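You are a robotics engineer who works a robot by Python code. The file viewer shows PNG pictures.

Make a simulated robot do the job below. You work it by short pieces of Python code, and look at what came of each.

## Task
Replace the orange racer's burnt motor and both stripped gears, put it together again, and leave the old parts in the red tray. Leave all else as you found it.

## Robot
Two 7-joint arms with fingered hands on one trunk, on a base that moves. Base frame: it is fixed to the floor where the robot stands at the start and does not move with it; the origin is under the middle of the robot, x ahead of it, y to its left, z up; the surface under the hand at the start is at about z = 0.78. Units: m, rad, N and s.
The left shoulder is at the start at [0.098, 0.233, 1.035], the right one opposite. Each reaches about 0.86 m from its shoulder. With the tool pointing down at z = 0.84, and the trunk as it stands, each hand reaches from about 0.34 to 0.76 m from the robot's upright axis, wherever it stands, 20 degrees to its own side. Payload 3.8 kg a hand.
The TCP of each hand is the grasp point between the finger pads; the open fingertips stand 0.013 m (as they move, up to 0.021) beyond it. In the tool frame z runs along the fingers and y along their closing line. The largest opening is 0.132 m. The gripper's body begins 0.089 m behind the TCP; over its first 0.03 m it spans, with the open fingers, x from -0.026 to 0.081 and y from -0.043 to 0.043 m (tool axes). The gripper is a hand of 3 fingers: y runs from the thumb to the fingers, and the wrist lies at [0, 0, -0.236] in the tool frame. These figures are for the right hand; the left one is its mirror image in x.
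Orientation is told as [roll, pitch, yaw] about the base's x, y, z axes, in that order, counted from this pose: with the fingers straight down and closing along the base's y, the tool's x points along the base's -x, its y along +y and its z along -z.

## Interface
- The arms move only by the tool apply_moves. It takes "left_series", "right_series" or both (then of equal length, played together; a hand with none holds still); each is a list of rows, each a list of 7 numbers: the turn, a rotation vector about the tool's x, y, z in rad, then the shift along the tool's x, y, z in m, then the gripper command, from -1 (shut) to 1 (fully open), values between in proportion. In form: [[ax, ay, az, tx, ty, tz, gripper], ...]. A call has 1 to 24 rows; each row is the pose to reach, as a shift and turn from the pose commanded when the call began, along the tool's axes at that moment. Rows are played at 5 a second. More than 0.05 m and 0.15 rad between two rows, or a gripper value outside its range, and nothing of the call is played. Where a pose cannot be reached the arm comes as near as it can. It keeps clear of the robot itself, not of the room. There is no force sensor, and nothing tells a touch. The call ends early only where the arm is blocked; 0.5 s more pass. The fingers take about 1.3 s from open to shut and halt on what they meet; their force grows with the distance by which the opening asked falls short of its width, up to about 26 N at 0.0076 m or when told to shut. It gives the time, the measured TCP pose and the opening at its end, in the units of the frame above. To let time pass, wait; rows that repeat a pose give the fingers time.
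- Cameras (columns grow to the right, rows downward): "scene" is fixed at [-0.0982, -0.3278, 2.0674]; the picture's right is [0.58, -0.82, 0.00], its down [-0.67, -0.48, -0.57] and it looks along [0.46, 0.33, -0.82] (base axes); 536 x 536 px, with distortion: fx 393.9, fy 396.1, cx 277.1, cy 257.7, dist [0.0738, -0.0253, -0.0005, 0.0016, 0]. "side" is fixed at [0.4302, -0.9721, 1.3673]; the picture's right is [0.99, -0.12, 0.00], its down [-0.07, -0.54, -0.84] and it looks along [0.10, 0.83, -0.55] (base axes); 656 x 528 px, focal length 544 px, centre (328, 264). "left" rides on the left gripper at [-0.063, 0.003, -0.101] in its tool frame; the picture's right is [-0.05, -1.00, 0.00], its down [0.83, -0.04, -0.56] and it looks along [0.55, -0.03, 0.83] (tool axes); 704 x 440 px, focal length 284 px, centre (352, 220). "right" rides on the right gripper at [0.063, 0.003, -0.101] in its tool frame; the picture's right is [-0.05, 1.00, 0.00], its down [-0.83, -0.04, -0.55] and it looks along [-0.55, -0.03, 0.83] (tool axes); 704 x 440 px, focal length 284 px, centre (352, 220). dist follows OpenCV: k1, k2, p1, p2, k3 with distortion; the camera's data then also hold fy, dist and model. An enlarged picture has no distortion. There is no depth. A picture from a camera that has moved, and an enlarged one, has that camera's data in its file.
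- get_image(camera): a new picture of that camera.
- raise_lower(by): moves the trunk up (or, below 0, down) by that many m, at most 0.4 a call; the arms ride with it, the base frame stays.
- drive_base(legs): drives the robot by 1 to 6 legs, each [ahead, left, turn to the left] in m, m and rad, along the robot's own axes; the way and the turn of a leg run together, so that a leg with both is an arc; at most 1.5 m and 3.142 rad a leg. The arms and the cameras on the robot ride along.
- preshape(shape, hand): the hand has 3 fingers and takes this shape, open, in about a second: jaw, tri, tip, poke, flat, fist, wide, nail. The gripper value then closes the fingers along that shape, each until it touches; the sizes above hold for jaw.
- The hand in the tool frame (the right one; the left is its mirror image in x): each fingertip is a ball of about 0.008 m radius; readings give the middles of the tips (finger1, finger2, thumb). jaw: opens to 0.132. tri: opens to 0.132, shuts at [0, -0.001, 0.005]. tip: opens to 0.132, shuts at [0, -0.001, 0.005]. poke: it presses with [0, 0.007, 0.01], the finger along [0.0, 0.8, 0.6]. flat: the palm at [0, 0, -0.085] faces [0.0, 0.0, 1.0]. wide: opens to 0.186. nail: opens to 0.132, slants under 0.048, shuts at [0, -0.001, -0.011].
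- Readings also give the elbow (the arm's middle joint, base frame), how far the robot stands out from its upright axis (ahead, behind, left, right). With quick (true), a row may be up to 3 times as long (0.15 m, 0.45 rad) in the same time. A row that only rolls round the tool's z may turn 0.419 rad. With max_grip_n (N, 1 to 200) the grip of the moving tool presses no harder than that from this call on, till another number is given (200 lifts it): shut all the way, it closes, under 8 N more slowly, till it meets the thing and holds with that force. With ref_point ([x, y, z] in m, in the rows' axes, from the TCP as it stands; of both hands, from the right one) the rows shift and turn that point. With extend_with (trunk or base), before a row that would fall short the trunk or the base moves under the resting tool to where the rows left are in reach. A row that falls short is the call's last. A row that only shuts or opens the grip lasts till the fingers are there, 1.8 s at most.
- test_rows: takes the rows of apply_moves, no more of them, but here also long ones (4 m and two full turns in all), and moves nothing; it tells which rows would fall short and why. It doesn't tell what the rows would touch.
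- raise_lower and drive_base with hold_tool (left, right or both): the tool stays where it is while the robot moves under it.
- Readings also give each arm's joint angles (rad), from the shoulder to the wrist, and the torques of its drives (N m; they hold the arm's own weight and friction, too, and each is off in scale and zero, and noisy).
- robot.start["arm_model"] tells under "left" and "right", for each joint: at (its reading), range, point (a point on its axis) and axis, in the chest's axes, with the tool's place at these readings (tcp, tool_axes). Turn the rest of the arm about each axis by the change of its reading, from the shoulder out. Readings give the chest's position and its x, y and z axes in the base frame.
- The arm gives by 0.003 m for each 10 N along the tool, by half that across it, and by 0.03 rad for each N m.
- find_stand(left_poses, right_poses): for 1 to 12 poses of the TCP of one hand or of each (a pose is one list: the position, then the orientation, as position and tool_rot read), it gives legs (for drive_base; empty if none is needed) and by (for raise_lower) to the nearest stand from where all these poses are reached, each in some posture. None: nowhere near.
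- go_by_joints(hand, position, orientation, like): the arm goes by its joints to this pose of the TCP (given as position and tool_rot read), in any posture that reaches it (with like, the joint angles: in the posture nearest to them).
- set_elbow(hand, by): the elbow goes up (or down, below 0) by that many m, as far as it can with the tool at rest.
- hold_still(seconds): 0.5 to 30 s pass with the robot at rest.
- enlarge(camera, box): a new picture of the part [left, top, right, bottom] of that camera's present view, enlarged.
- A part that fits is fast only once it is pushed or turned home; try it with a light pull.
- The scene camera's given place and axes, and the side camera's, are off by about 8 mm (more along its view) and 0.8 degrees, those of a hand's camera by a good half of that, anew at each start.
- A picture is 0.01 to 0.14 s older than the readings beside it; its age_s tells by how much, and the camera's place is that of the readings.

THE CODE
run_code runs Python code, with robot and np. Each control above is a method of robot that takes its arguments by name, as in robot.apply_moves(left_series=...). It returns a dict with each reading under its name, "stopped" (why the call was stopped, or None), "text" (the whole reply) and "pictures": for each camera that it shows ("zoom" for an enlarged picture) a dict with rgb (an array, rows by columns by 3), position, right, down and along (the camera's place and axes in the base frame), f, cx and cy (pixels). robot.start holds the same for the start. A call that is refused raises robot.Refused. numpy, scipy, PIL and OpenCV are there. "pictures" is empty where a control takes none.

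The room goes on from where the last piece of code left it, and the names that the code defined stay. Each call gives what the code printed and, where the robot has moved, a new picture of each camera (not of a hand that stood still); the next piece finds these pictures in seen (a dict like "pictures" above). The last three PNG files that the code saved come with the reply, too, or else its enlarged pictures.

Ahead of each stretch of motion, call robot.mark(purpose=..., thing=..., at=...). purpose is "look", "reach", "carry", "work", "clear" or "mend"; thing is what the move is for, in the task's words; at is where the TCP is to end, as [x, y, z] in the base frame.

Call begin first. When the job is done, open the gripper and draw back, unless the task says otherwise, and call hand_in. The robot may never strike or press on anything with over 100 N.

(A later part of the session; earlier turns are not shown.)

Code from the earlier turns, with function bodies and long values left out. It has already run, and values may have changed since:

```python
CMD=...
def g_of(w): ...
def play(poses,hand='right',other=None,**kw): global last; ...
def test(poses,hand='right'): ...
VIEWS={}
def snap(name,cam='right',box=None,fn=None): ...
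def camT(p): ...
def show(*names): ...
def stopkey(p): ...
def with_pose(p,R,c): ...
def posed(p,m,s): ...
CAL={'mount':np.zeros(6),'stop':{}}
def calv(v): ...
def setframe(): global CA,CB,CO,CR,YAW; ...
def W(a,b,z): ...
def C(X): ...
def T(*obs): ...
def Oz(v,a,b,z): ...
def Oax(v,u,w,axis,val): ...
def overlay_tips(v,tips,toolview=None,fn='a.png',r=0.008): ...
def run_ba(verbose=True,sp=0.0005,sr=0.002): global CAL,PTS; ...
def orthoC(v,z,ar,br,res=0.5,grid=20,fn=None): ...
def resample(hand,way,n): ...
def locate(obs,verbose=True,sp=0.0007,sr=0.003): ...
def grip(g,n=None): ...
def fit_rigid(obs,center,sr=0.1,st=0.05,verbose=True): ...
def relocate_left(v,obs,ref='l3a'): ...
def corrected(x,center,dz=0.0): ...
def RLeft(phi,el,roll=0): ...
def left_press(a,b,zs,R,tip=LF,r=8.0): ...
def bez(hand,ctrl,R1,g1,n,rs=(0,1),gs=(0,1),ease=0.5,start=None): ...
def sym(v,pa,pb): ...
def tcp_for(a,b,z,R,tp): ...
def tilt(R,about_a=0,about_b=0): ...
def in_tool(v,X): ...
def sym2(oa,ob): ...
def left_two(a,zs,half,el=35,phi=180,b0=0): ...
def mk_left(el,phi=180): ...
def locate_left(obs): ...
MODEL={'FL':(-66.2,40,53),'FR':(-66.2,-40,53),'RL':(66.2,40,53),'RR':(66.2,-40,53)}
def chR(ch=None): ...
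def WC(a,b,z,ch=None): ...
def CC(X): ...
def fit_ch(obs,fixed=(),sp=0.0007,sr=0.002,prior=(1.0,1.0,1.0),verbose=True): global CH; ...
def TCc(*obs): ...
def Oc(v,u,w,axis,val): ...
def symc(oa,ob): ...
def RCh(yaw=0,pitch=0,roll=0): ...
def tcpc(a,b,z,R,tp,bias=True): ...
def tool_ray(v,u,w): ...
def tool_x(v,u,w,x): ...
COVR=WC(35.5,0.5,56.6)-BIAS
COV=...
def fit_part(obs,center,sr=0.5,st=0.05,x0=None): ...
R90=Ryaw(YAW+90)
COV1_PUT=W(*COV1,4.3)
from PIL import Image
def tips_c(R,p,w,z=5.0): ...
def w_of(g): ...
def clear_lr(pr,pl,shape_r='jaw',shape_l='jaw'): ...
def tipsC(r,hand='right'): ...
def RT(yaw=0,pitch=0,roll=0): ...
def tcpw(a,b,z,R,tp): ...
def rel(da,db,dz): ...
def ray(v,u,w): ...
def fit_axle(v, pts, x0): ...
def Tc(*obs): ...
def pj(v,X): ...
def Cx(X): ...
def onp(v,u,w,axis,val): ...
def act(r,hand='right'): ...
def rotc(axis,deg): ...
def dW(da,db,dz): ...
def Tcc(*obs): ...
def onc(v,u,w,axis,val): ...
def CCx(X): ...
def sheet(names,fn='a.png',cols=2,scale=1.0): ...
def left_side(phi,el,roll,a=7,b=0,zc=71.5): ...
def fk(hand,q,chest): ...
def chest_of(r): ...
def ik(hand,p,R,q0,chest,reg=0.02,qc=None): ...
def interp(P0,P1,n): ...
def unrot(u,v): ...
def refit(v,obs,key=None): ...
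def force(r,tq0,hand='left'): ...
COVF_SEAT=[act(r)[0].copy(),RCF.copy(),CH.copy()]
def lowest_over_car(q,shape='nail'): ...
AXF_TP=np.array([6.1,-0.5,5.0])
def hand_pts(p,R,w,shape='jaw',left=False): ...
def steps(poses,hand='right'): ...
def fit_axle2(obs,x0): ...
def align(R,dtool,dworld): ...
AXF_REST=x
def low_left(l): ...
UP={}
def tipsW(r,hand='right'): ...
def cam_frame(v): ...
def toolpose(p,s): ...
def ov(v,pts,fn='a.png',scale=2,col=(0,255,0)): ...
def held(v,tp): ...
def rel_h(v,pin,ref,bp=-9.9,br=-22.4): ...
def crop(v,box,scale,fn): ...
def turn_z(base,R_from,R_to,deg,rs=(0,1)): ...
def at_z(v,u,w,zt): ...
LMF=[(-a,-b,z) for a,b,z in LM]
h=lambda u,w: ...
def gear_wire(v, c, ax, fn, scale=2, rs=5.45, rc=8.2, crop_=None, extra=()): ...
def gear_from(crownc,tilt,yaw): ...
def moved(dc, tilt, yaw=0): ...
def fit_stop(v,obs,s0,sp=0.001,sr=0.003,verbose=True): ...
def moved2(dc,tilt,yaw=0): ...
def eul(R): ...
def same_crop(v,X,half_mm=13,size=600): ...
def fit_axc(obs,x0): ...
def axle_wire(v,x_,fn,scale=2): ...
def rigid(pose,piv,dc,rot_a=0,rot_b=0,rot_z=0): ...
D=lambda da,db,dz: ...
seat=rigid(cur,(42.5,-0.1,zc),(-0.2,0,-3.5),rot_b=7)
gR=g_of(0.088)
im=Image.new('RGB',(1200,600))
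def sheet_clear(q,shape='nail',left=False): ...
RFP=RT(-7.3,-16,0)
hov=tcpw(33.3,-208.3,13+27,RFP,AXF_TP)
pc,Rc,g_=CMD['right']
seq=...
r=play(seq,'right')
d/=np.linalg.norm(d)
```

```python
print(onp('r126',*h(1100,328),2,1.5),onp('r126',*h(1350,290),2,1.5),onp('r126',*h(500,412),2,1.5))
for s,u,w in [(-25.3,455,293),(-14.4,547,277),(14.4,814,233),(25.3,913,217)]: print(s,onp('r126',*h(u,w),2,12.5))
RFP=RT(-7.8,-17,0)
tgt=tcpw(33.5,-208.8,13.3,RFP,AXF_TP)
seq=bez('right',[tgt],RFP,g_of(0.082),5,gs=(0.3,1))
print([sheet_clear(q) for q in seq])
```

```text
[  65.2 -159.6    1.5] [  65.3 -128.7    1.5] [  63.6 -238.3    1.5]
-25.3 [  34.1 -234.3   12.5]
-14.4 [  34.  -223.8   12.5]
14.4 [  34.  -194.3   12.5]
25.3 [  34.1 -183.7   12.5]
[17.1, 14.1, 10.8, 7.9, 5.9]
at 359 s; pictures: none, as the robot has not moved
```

```python
tgt=tcpw(33.8,-209.2,13.2,RFP,AXF_TP)
seq=bez('right',[tgt],RFP,g_of(0.082),5,gs=(0.3,1))
r=play(seq+[(tgt,RFP,g_of(0.064))],'right',max_grip_n=12)
p=snap('r127','right',[235,130,475,280],'a.png')
print(tipsW(r))
pc,Rc,g_=CMD['right']
RH=RCh(-7.8,-20,0)
hov=tcpc(-42.3,-2.3,77,RH,AXF_TP)
seq=bez('right',[pc+dW(0,0,70),pc+dW(-25,10,95),hov+dW(0,-50,45),hov],RH,None,16,rs=(0.2,0.9),ease=0.7)
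print(steps(seq,'right')); test(seq,'right')
print([tuple(float(x) for x in np.round(C(q[0]+q[1]@np.array(AXF_TP)/1000))) for q in seq]); print([clear_lr(q,CMD['left'],'nail')[0] for q in seq])
```

```text
t 362.1 right pos [ 0.5042 -0.3622  0.8   ] err mm [-0.  -0.2  0.7] rot err mrad [-3.  2. -4.] w 0.0676 stopped None
[array([  32.9, -165.9,   17.4]), array([  52.3, -181.1,   26.3]), array([  33.1, -252.4,   14.7])]
(np.float64(0.023704448899621873), np.float64(0.0046788787833134445))
every row is in reach
right fingertips at the last pose, as now bent (base frame): [[0.501, -0.098, 0.861], [0.515, -0.119, 0.871], [0.476, -0.181, 0.858]]
[(34.0, -209.0, 20.0), (33.0, -209.0, 32.0), (31.0, -207.0, 46.0), (26.0, -202.0, 63.0), (19.0, -190.0, 78.0), (10.0, -174.0, 89.0), (1.0, -154.0, 97.0), (-8.0, -133.0, 101.0), (-16.0, -110.0, 103.0), (-24.0, -89.0, 103.0), (-30.0, -68.0, 101.0), (-35.0, -48.0, 98.0), (-39.0, -32.0, 93.0), (-41.0, -18.0, 87.0), (-42.0, -8.0, 81.0), (-42.0, -2.0, 76.0)]
[np.float64(334.3), np.float64(333.6), np.float64(331.6), np.float64(325.9), np.float64(314.3), np.float64(296.6), np.float64(275.5), np.float64(252.4), np.float64(229.1), np.float64(205.8), np.float64(183.6), np.float64(163.3), np.float64(145.6), np.float64(130.8), np.float64(120.3), np.float64(114.2)]
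at 362 s; pictures: scene, right, side, a.png
```

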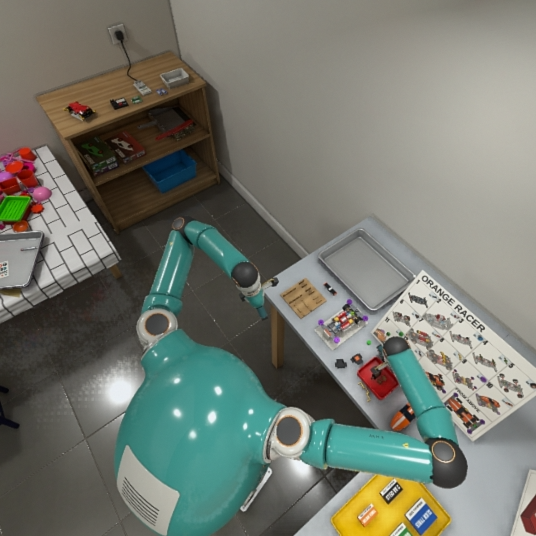

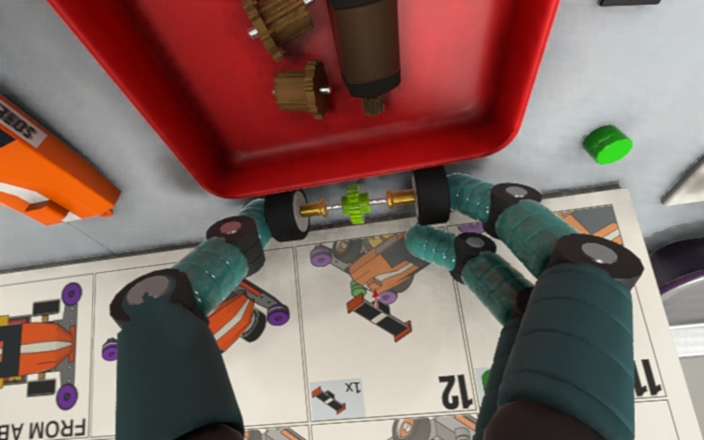

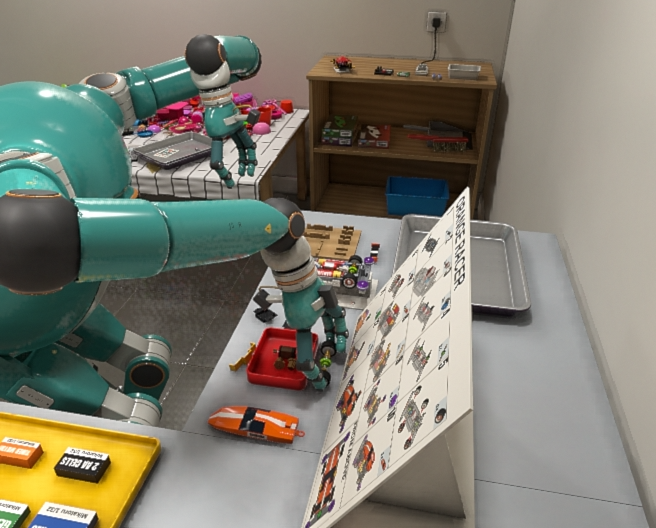

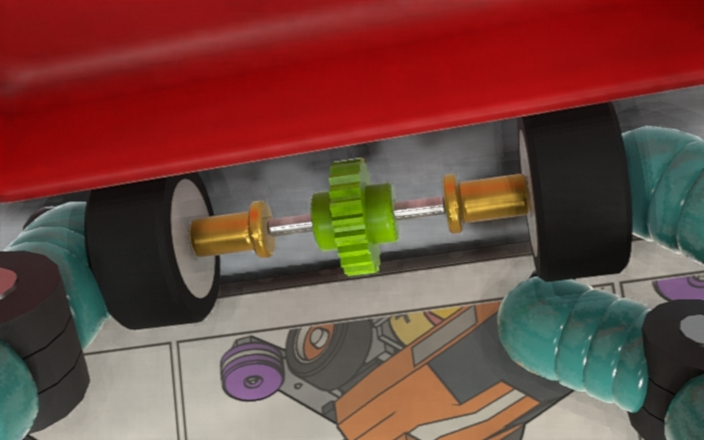

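```python
robot.mark(purpose='carry',thing='front axle',at=list(hov+dW(0,0,-27)))
r=play(seq,'right')
p=snap('r128','right',[225,100,485,262],None)
ov('r128',[WC(*q) for q in LMF]+[WC(*MODEL['FL']),WC(*MODEL['FR'])],'a.png')
p=snap('s128','side',[275,230,345,286],'b.png')
print(tipsC(r))
```

```text
t 365.7 right pos [ 0.4945 -0.14    0.8641] err mm [1.  1.6 0.8] rot err mrad [ 1.  1. -2.] w 0.0675 stopped None
[array([-43.1,  43. ,  81.5]), array([-24.2,  27.8,  91.3]), array([-42.6, -43.5,  78.3])]
at 366 s; pictures: scene, right, side, a.png, b.png
```

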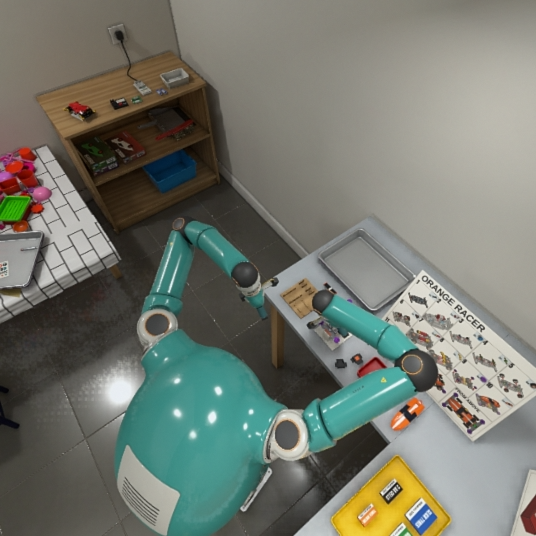

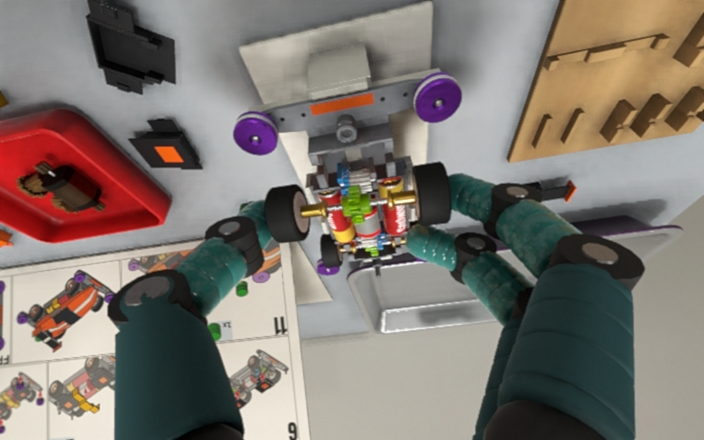

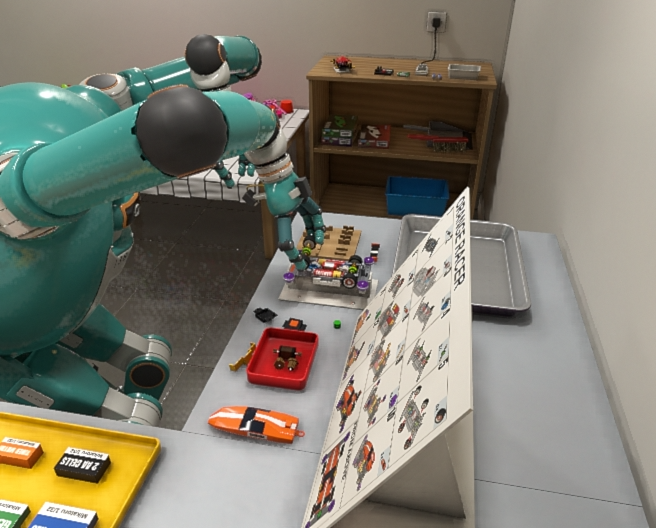

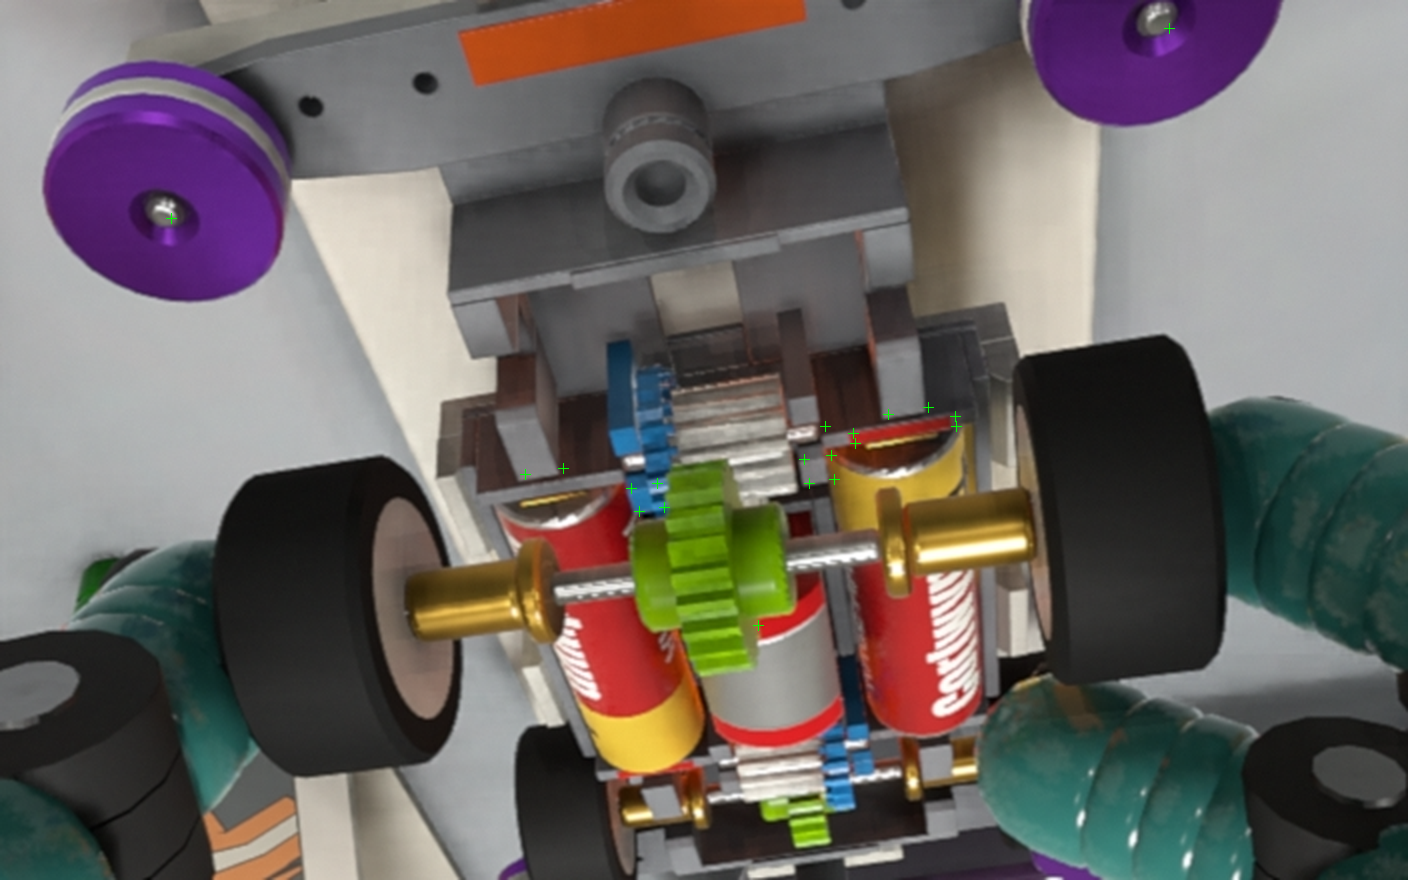

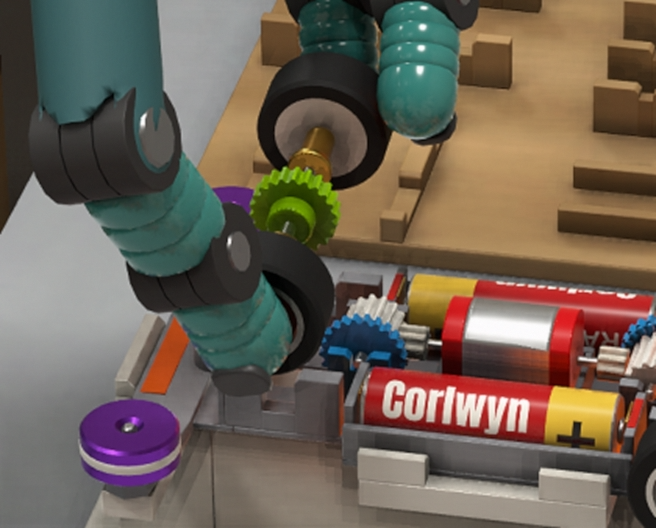

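```python
obs=[('r128',m,*h(u,w)) for m,u,w in [('FR',164,211),('FL',1158,19),((-67,-27,43.3),311,105),((-67,-18,43.3),425,83),((-56,0,51.5),660,185),((-30.6,-19.8,53.5),519,477),((-30.6,-16,53.5),558,470),((-30.6,16,53.5),883,417),((-30.6,19.8,53.5),922,410),((-28.3,22.4,53),948,419),((-28.3,12.6,53),848,435)]]
obs+=[('s128','FR',129,425)]
fit_ch(obs,[],prior=(0.7,0.7,0.6))
xa=fit_axc([('r128',-25.3,*h(412,607)),('r128',-14.4,*h(539,591)),('r128',0,*h(712,567)),('r128',14.4,*h(894,543)),('r128',25.3,*h(1032,524)),('s128',25.3,319,141),('s128',0,295,209)],(-42,0,78))
axle_wire('r128',xa,'a.png'); axle_wire('s128',xa,'b.png')
```

```text
chassis [-0.16  0.16 -0.04] res [-3.  1.  2.  0.  3. -1. -2. -0.  3. 14. -1. -2. -2. -2. -1. -3. -0. -3.  1. -3. -0. -3. -1.  1.]
  right rot mrad [-0.5  3.8 -0. ] shift [ 0.97  0.7  -0.41]
[-42.662  -0.022  79.383  -0.022   0.048] [-0.2  0.4 -0.  -0.2  0.3  0.1 -0.7 -0.1  0.7 -0.1  0.5 -0.8 -0.4  0.9]
at 366 s; pictures: a.png, b.png
```

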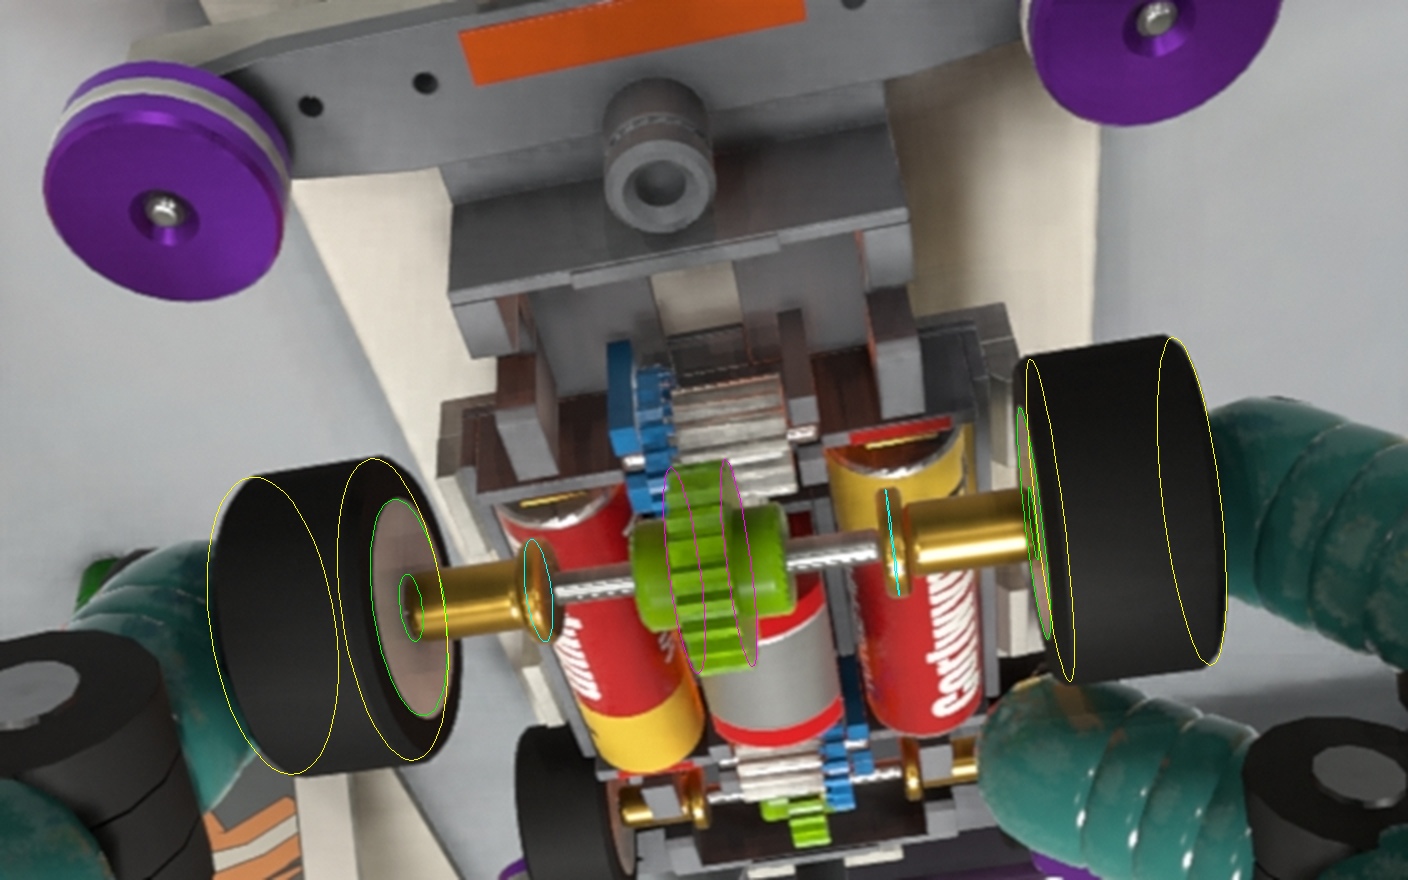

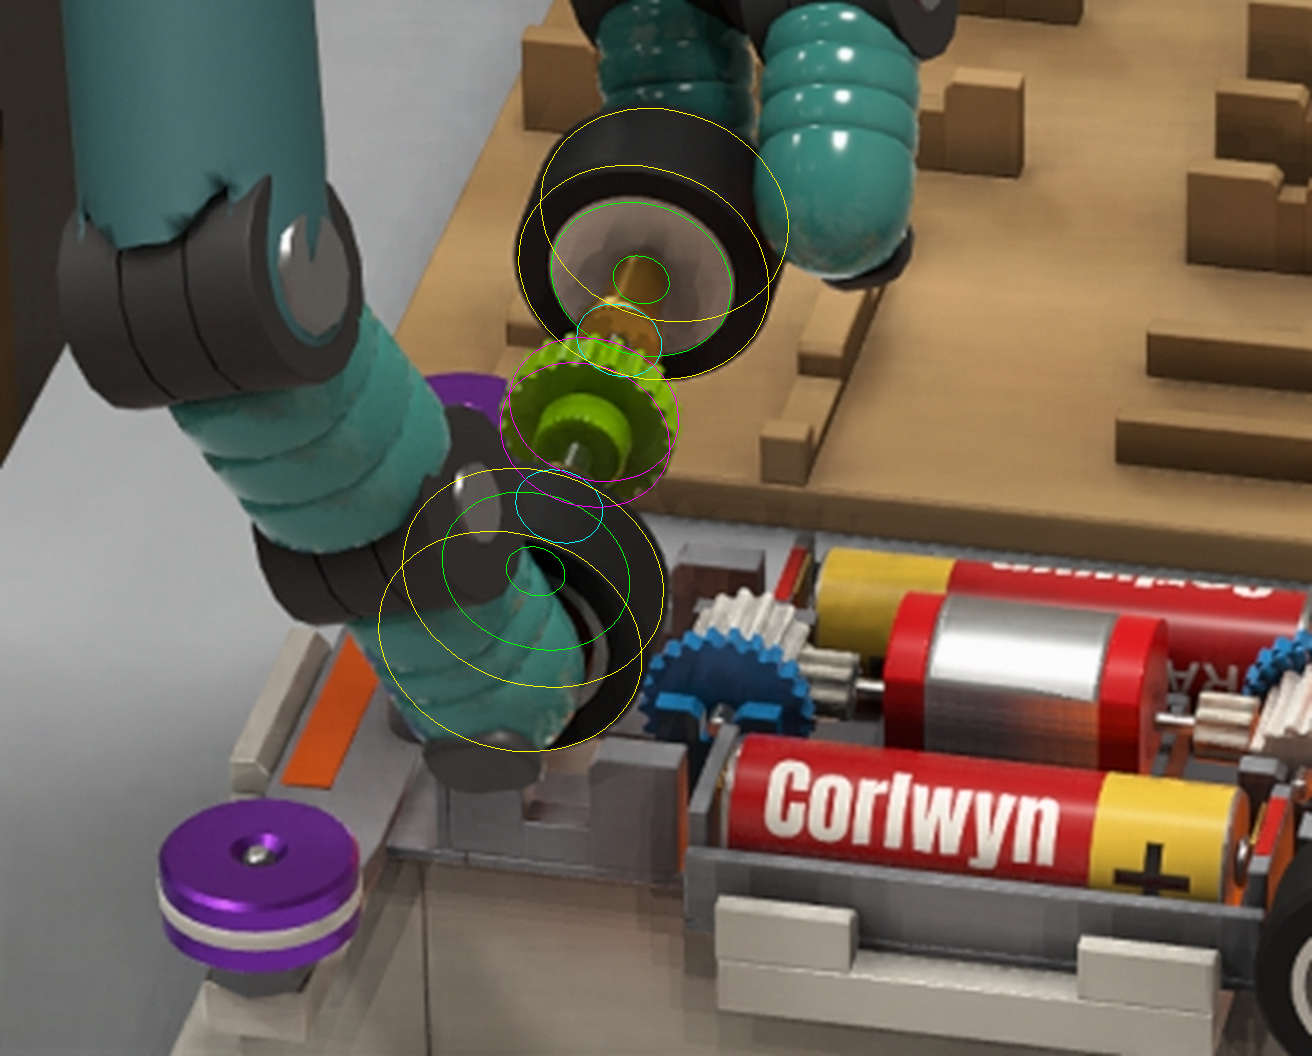

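```python
obs=[o for o in obs if o[1]!=(-56,0,51.5)]
fit_ch(obs,[],prior=(0.7,0.7,0.6))
xa=fit_axc([('r128',-25.3,*h(412,607)),('r128',-14.4,*h(539,591)),('r128',0,*h(712,567)),('r128',14.4,*h(894,543)),('r128',25.3,*h(1032,524)),('s128',25.3,319,141),('s128',0,295,209)],(-42,0,78))
print('boss',onc('r128',*h(660,185),2,51.5),onc('r128',*h(660,185),0,-56))
q=rigid(CMD['right'],xa[:3],np.array([-42.4,0.1,59.5])-xa[:3],rot_a=-np.degrees(xa[4]),rot_z=np.degrees(xa[3]),rot_b=-8)
seq=bez('right',[q[0]+dW(0,0,12),q[0]],q[1],None,5,rs=(0,0.7))
test(seq,'right')
r=play(seq,'right')
p=snap('r129','right',[225,100,485,262],None); CAL['stop'][stopkey(p)]=CAL['stop'][stopkey(VIEWS['r128'])].copy()
ov('r129',[WC(*q) for q in LMF]+[WC(*MODEL['FL']),WC(*MODEL['FR'])]+[WC(-42.4,s,59.5) for s in(-25.3,-14.4,14.4,25.3)]+[WC(-67,s,43.3) for s in(-27,-18,18,27)],'a.png')
p=snap('s129','side',[275,236,345,292],None)
axle_wire('s129',[-42.4,0.1,59.5,0.,0.],'b.png')
print(tipsC(r))
```

```text
chassis [-0.13  0.14 -0.08] res [-3.  2.  2.  2.  4.  1. -1.  1. -1. -1. -1. -1. -1. -2. -0. -2.  1. -2.  0. -1. -0.  0.]
  right rot mrad [-0.4  2.4  0.1] shift [ 0.7   0.71 -0.5 ]
[-42.87   -0.015  79.229  -0.019   0.046] [-0.1  0.4  0.1 -0.2  0.4  0.1 -0.7 -0.   0.6  0.   0.3 -0.4 -0.8  1.2]
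boss [-59.2   0.1  51.5] [-56.   -0.3  47.2]
every row is in reach
right fingertips at the last pose, as now bent (base frame): [[0.503, -0.098, 0.839], [0.515, -0.119, 0.853], [0.476, -0.181, 0.841]]
t 367.2 right pos [ 0.4929 -0.1407  0.845 ] err mm [-0.5  0.6  0.7] rot err mrad [-2. -3.  2.] w 0.0675 stopped None
[array([-42.8,  41.7,  59.7]), array([-25.8,  26.7,  72.8]), array([-43.8, -44.8,  60.5])]
at 367 s; pictures: scene, right, side, a.png, b.png
```

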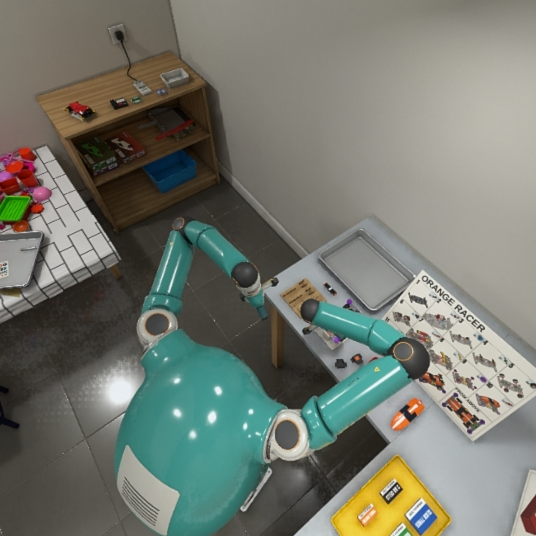

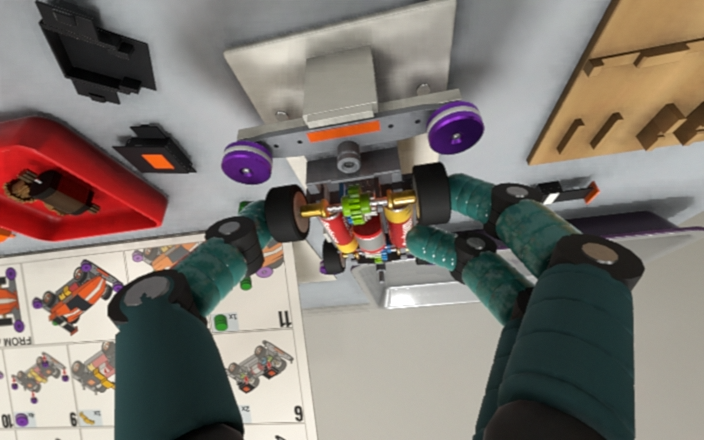

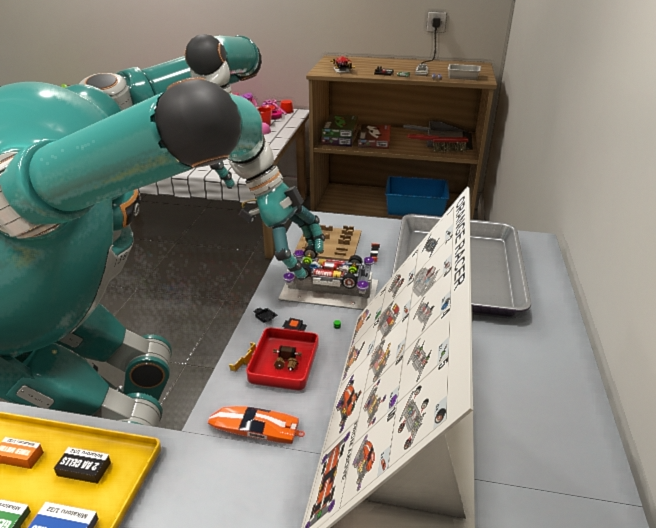

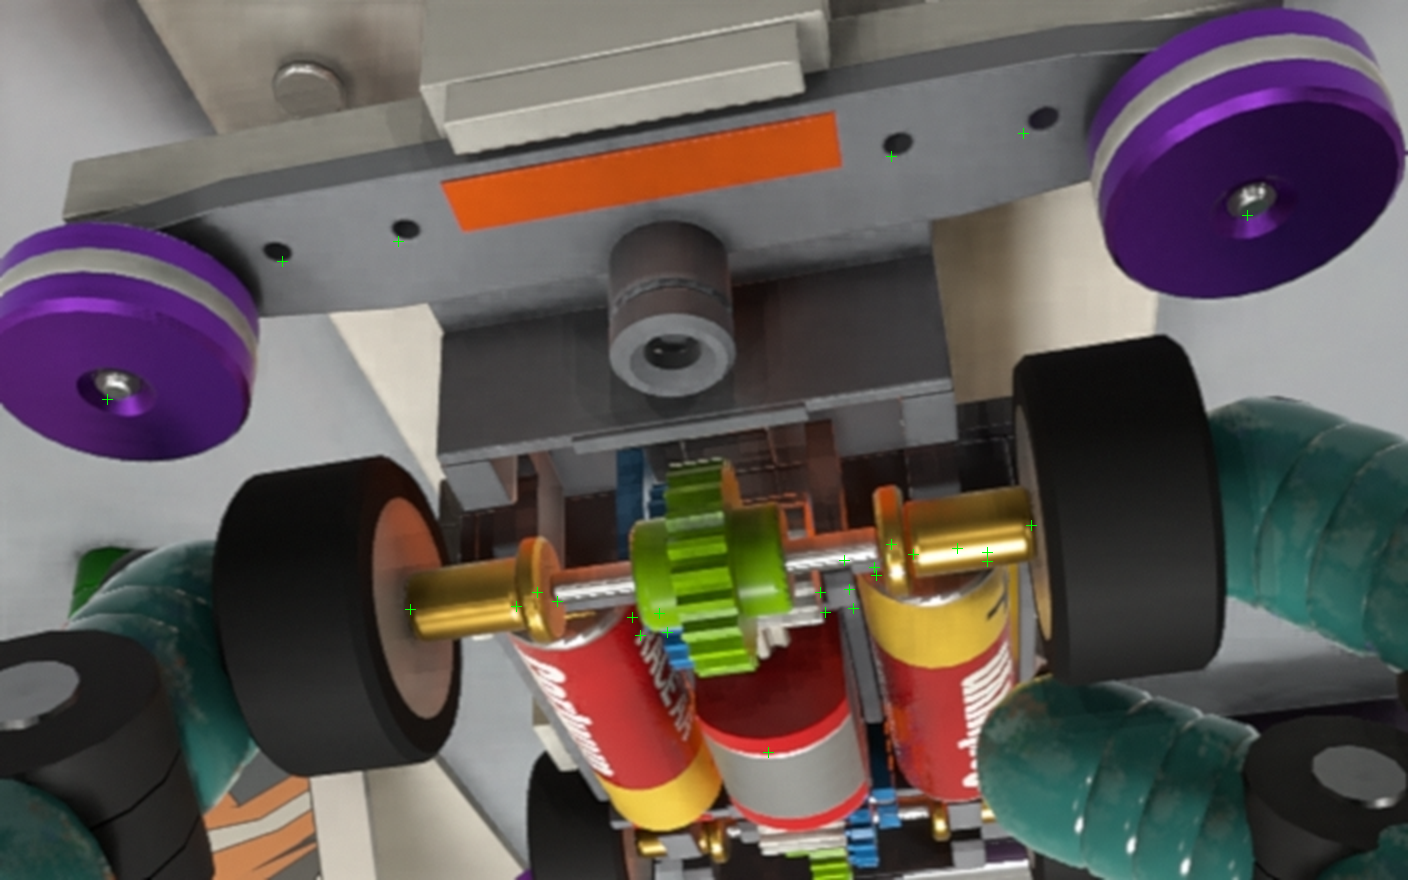

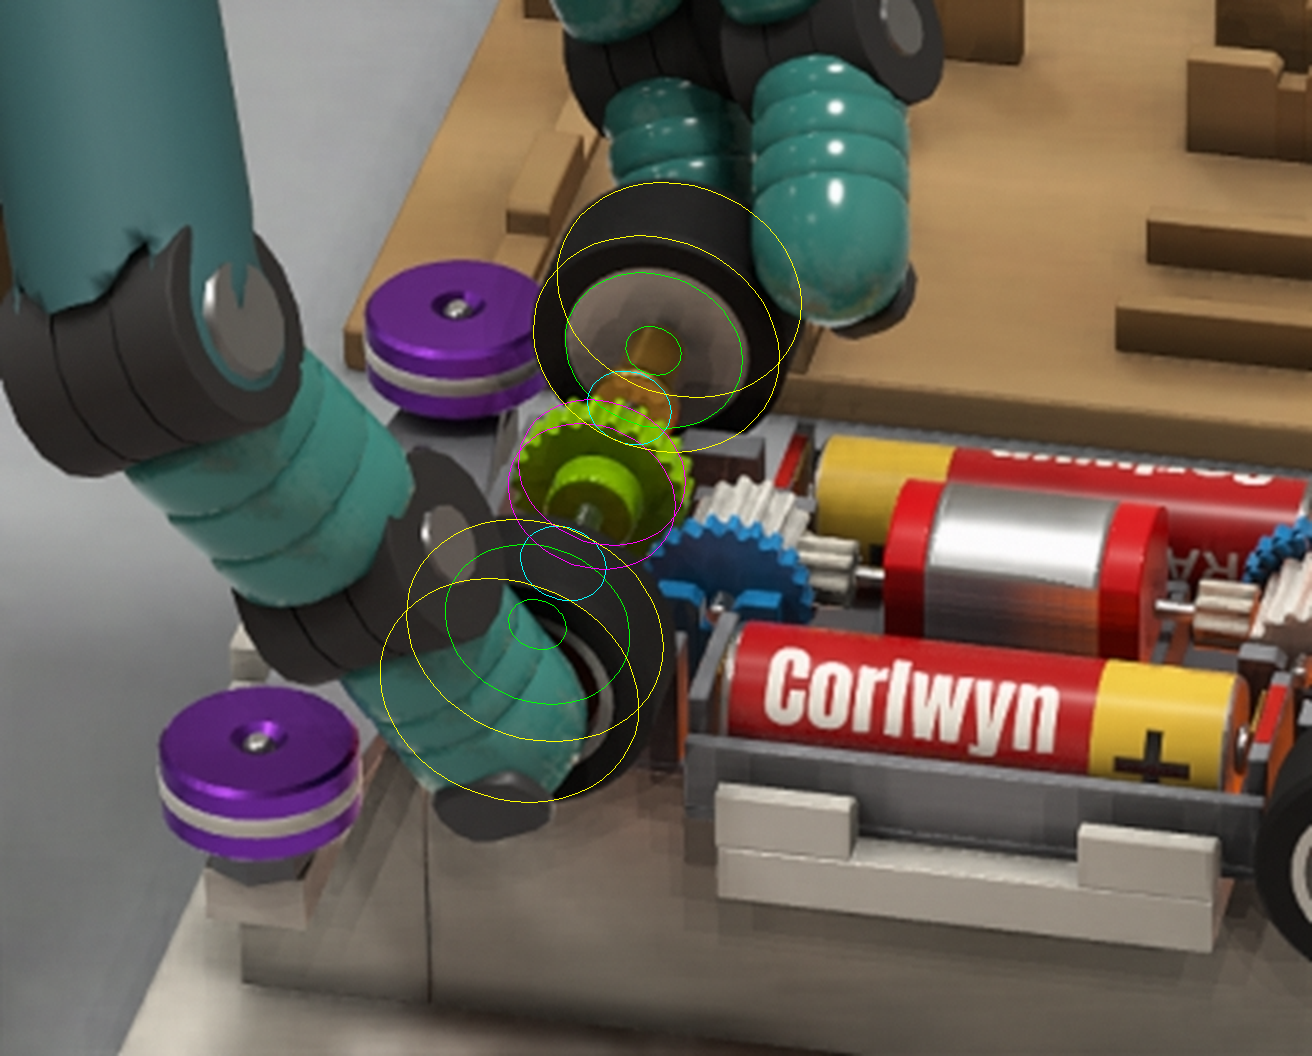

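```python
obs=[('r129',m,*h(u,w)) for m,u,w in [('FR',116,386),('FL',1251,200),((-67,-18,43.3),405,229),((-67,18,43.3),897,143)]]
fit_stop('r129',obs,CAL['stop'][stopkey(VIEWS['r128'])],sp=0.0007,sr=0.002)
xa=fit_axc([('r129',-25.3,*h(412,607)),('r129',-14.4,*h(538,590)),('r129',0,*h(710,567)),('r129',14.4,*h(891,542)),('r129',25.3,*h(1030,524)),('s129',25.3,329,175),('s129',0,303,241)],(-42,0,60))
print('boss',Tcc(('r128',*h(660,185)),('r129',*h(673,355)),('s110z',118,292)))
print('FL,FR side',pj('s129',WC(*MODEL['FL']))[0]*2+1,pj('s129',WC(*MODEL['FR']))[0]*2+1)
```

```text
d rot [ 0.3  0.3 -0.3] d shift [ 0.05 -0.47  1.1 ] res [-0.  0.  0.  0.  0. -0. -0. -0.]
[-41.686  -0.556  60.013   0.003  -0.002] [ 0.1  0.1  0.5  0.   0.7 -0.1 -0.6  0.4 -0.4 -0.   0.2  0.  -1.2  0.4]
boss (array([-59.2,   0.1,  52.1]), [0.29, 0.26, 0.08])
FL,FR side [456.054  307.5954] [258.0616 739.5744]
at 367 s; pictures: none, as the robot has not moved
```

```python
BOSS=(-59.2,0.1,52.0)
pc,Rc,g_=CMD['right']; r0_=r
seq=[(pc+D(-0.5*k,0.55*k,-z),Rc,g_) for k,z in ((1,2),(1,4.5),(1,7),(1,9),(1,11),(1,13),(1,15))]
r=play(seq,'right')
print(force(r,np.array(r0_['right_joint torques']),'right'),tipsC(r))
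p=snap('r130','right',[225,100,485,262],'a.png')
p=snap('s130','side',[275,240,345,296],None)
axle_wire('s130',[-42.2,0.,49.7,0.,0.],'b.png')
```

```text
t 369.0 right pos [ 0.4932 -0.1397  0.8343] err mm [0.1 0.9 5. ] rot err mrad [ 0. -5.  3.] w 0.0676 stopped None
[-2.3 -1.7 -2.8] [array([-42.8,  42.7,  49.1]), array([-25.9,  27.7,  62.2]), array([-43.8, -43.8,  49.7])]
at 369 s; pictures: scene, right, side, a.png, b.png
```

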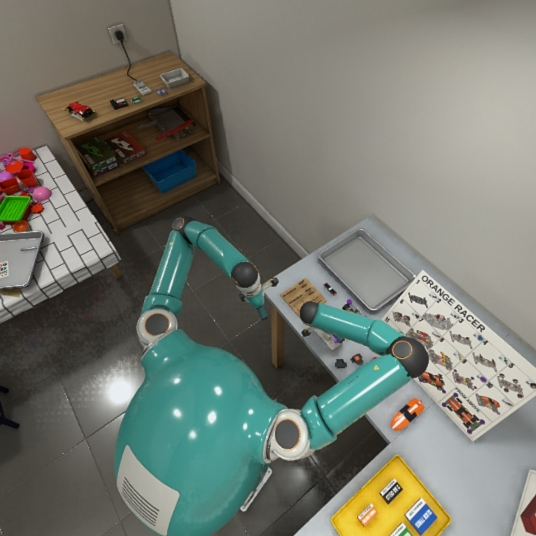

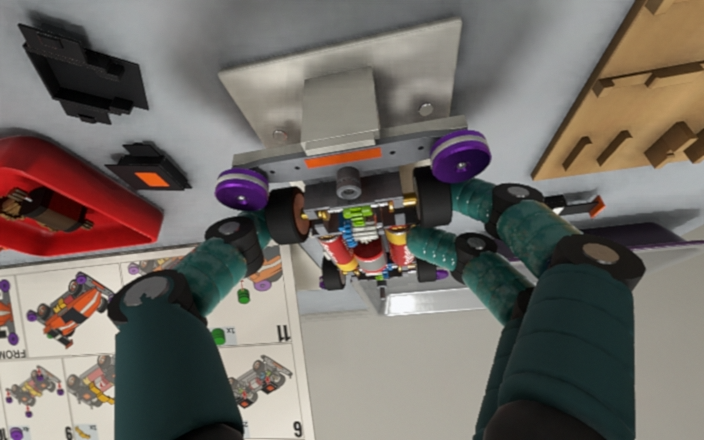

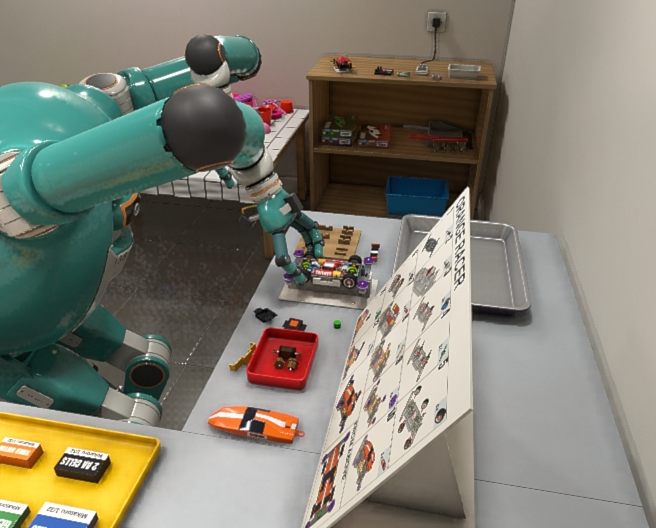

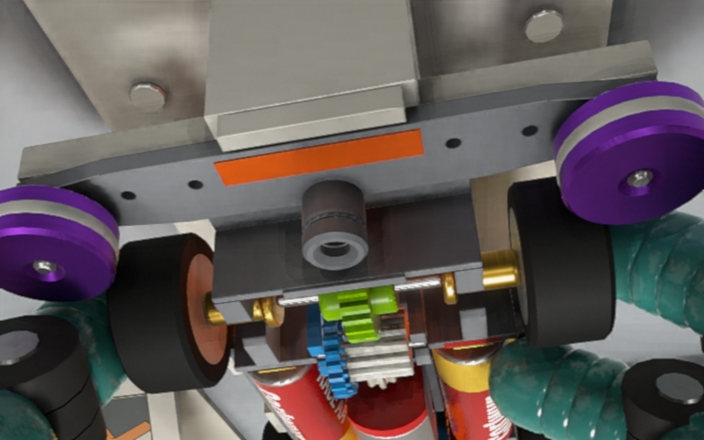

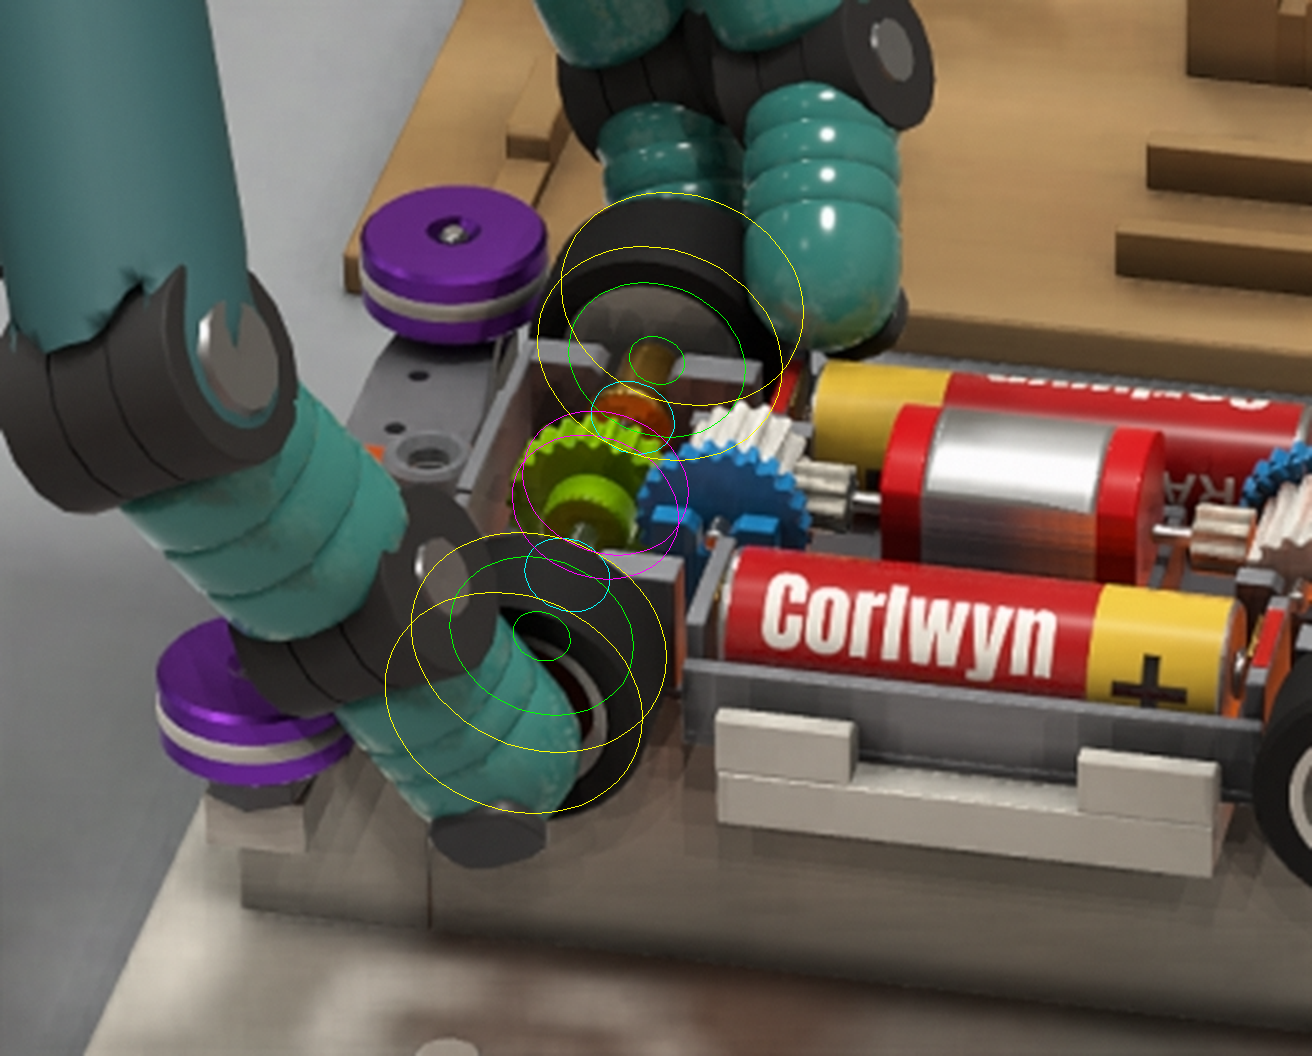

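```python
print(COV); print(UP); print(np.round(C(COV1_PUT),1), eul(R90), COVF_SEAT, np.round(CC(COVR),1))
p=snap('r130c','right',[10,10,210,200],'a.png'); CAL['stop'][stopkey(p)]=np.zeros(6)
p=snap('s130c','side',[250,300,315,345],'b.png')
Image.fromarray(VIEWS['r71b']['rgb']).resize((1408,880),Image.LANCZOS).save('c.png')
```

```text
{'RR': (52, -11.9, 62.7), 'RL': (52, 11.9, 62.7), 'FL': (20.3, 11.9, 62.7), 'FR': (20.3, -11.9, 62.7), 's1': (34, -6.1, 62.8), 's2': (34, 6.1, 62.8), 's3': (46.4, 6.1, 62.8), 's4': (46.4, -6.1, 62.8), 'w1': (34, 20, 56.3), 'w2': (50, 20, 56.3), 'w3': (34, -20, 56.3), 'w4': (50, -20, 56.3)}
{'inner corner A': (array([-94.2, -76.6,   0.9]), [0.4, 0.32, 0.5]), 'inner corner B': (array([-74.6, -90.2,   0.6]), [0.54, 0.45, 0.7]), 'outer A top': (array([-112.3, -102.1,    8. ]), [0.8, 0.41, 0.86]), 'outer B top': (array([ -92.8, -116.1,    7.6]), [0.21, 0.11, 0.3]), 'wing A outer': (array([-117.8,  -96.5,    7.7]), [0.37, 0.4, 0.63]), 'wing A inner': (array([-108.7,  -83.4,    7.6]), [0.36, 0.31, 0.45]), 'wing B outer': (array([ -84.7, -119.7,    7.6]), [0.22, 0.2, 0.24]), 'wing B inner': (array([ -75.8, -106.4,    7.9]), [0.88, 0.68, 1.11])}
[ -40.  -122.     4.3] [90.1  0.  -0. ] [array([ 0.497 , -0.14  ,  0.8346]), array([[-0.9576,  0.2858,  0.0361],
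       [ 0.2869,  0.9575,  0.0293],
       [-0.0262,  0.0384, -0.9989]]), array([-1.1735,  0.3114,  0.8552])] [35.2  0.7 56.1]
at 369 s; pictures: a.png, b.png, c.png
```

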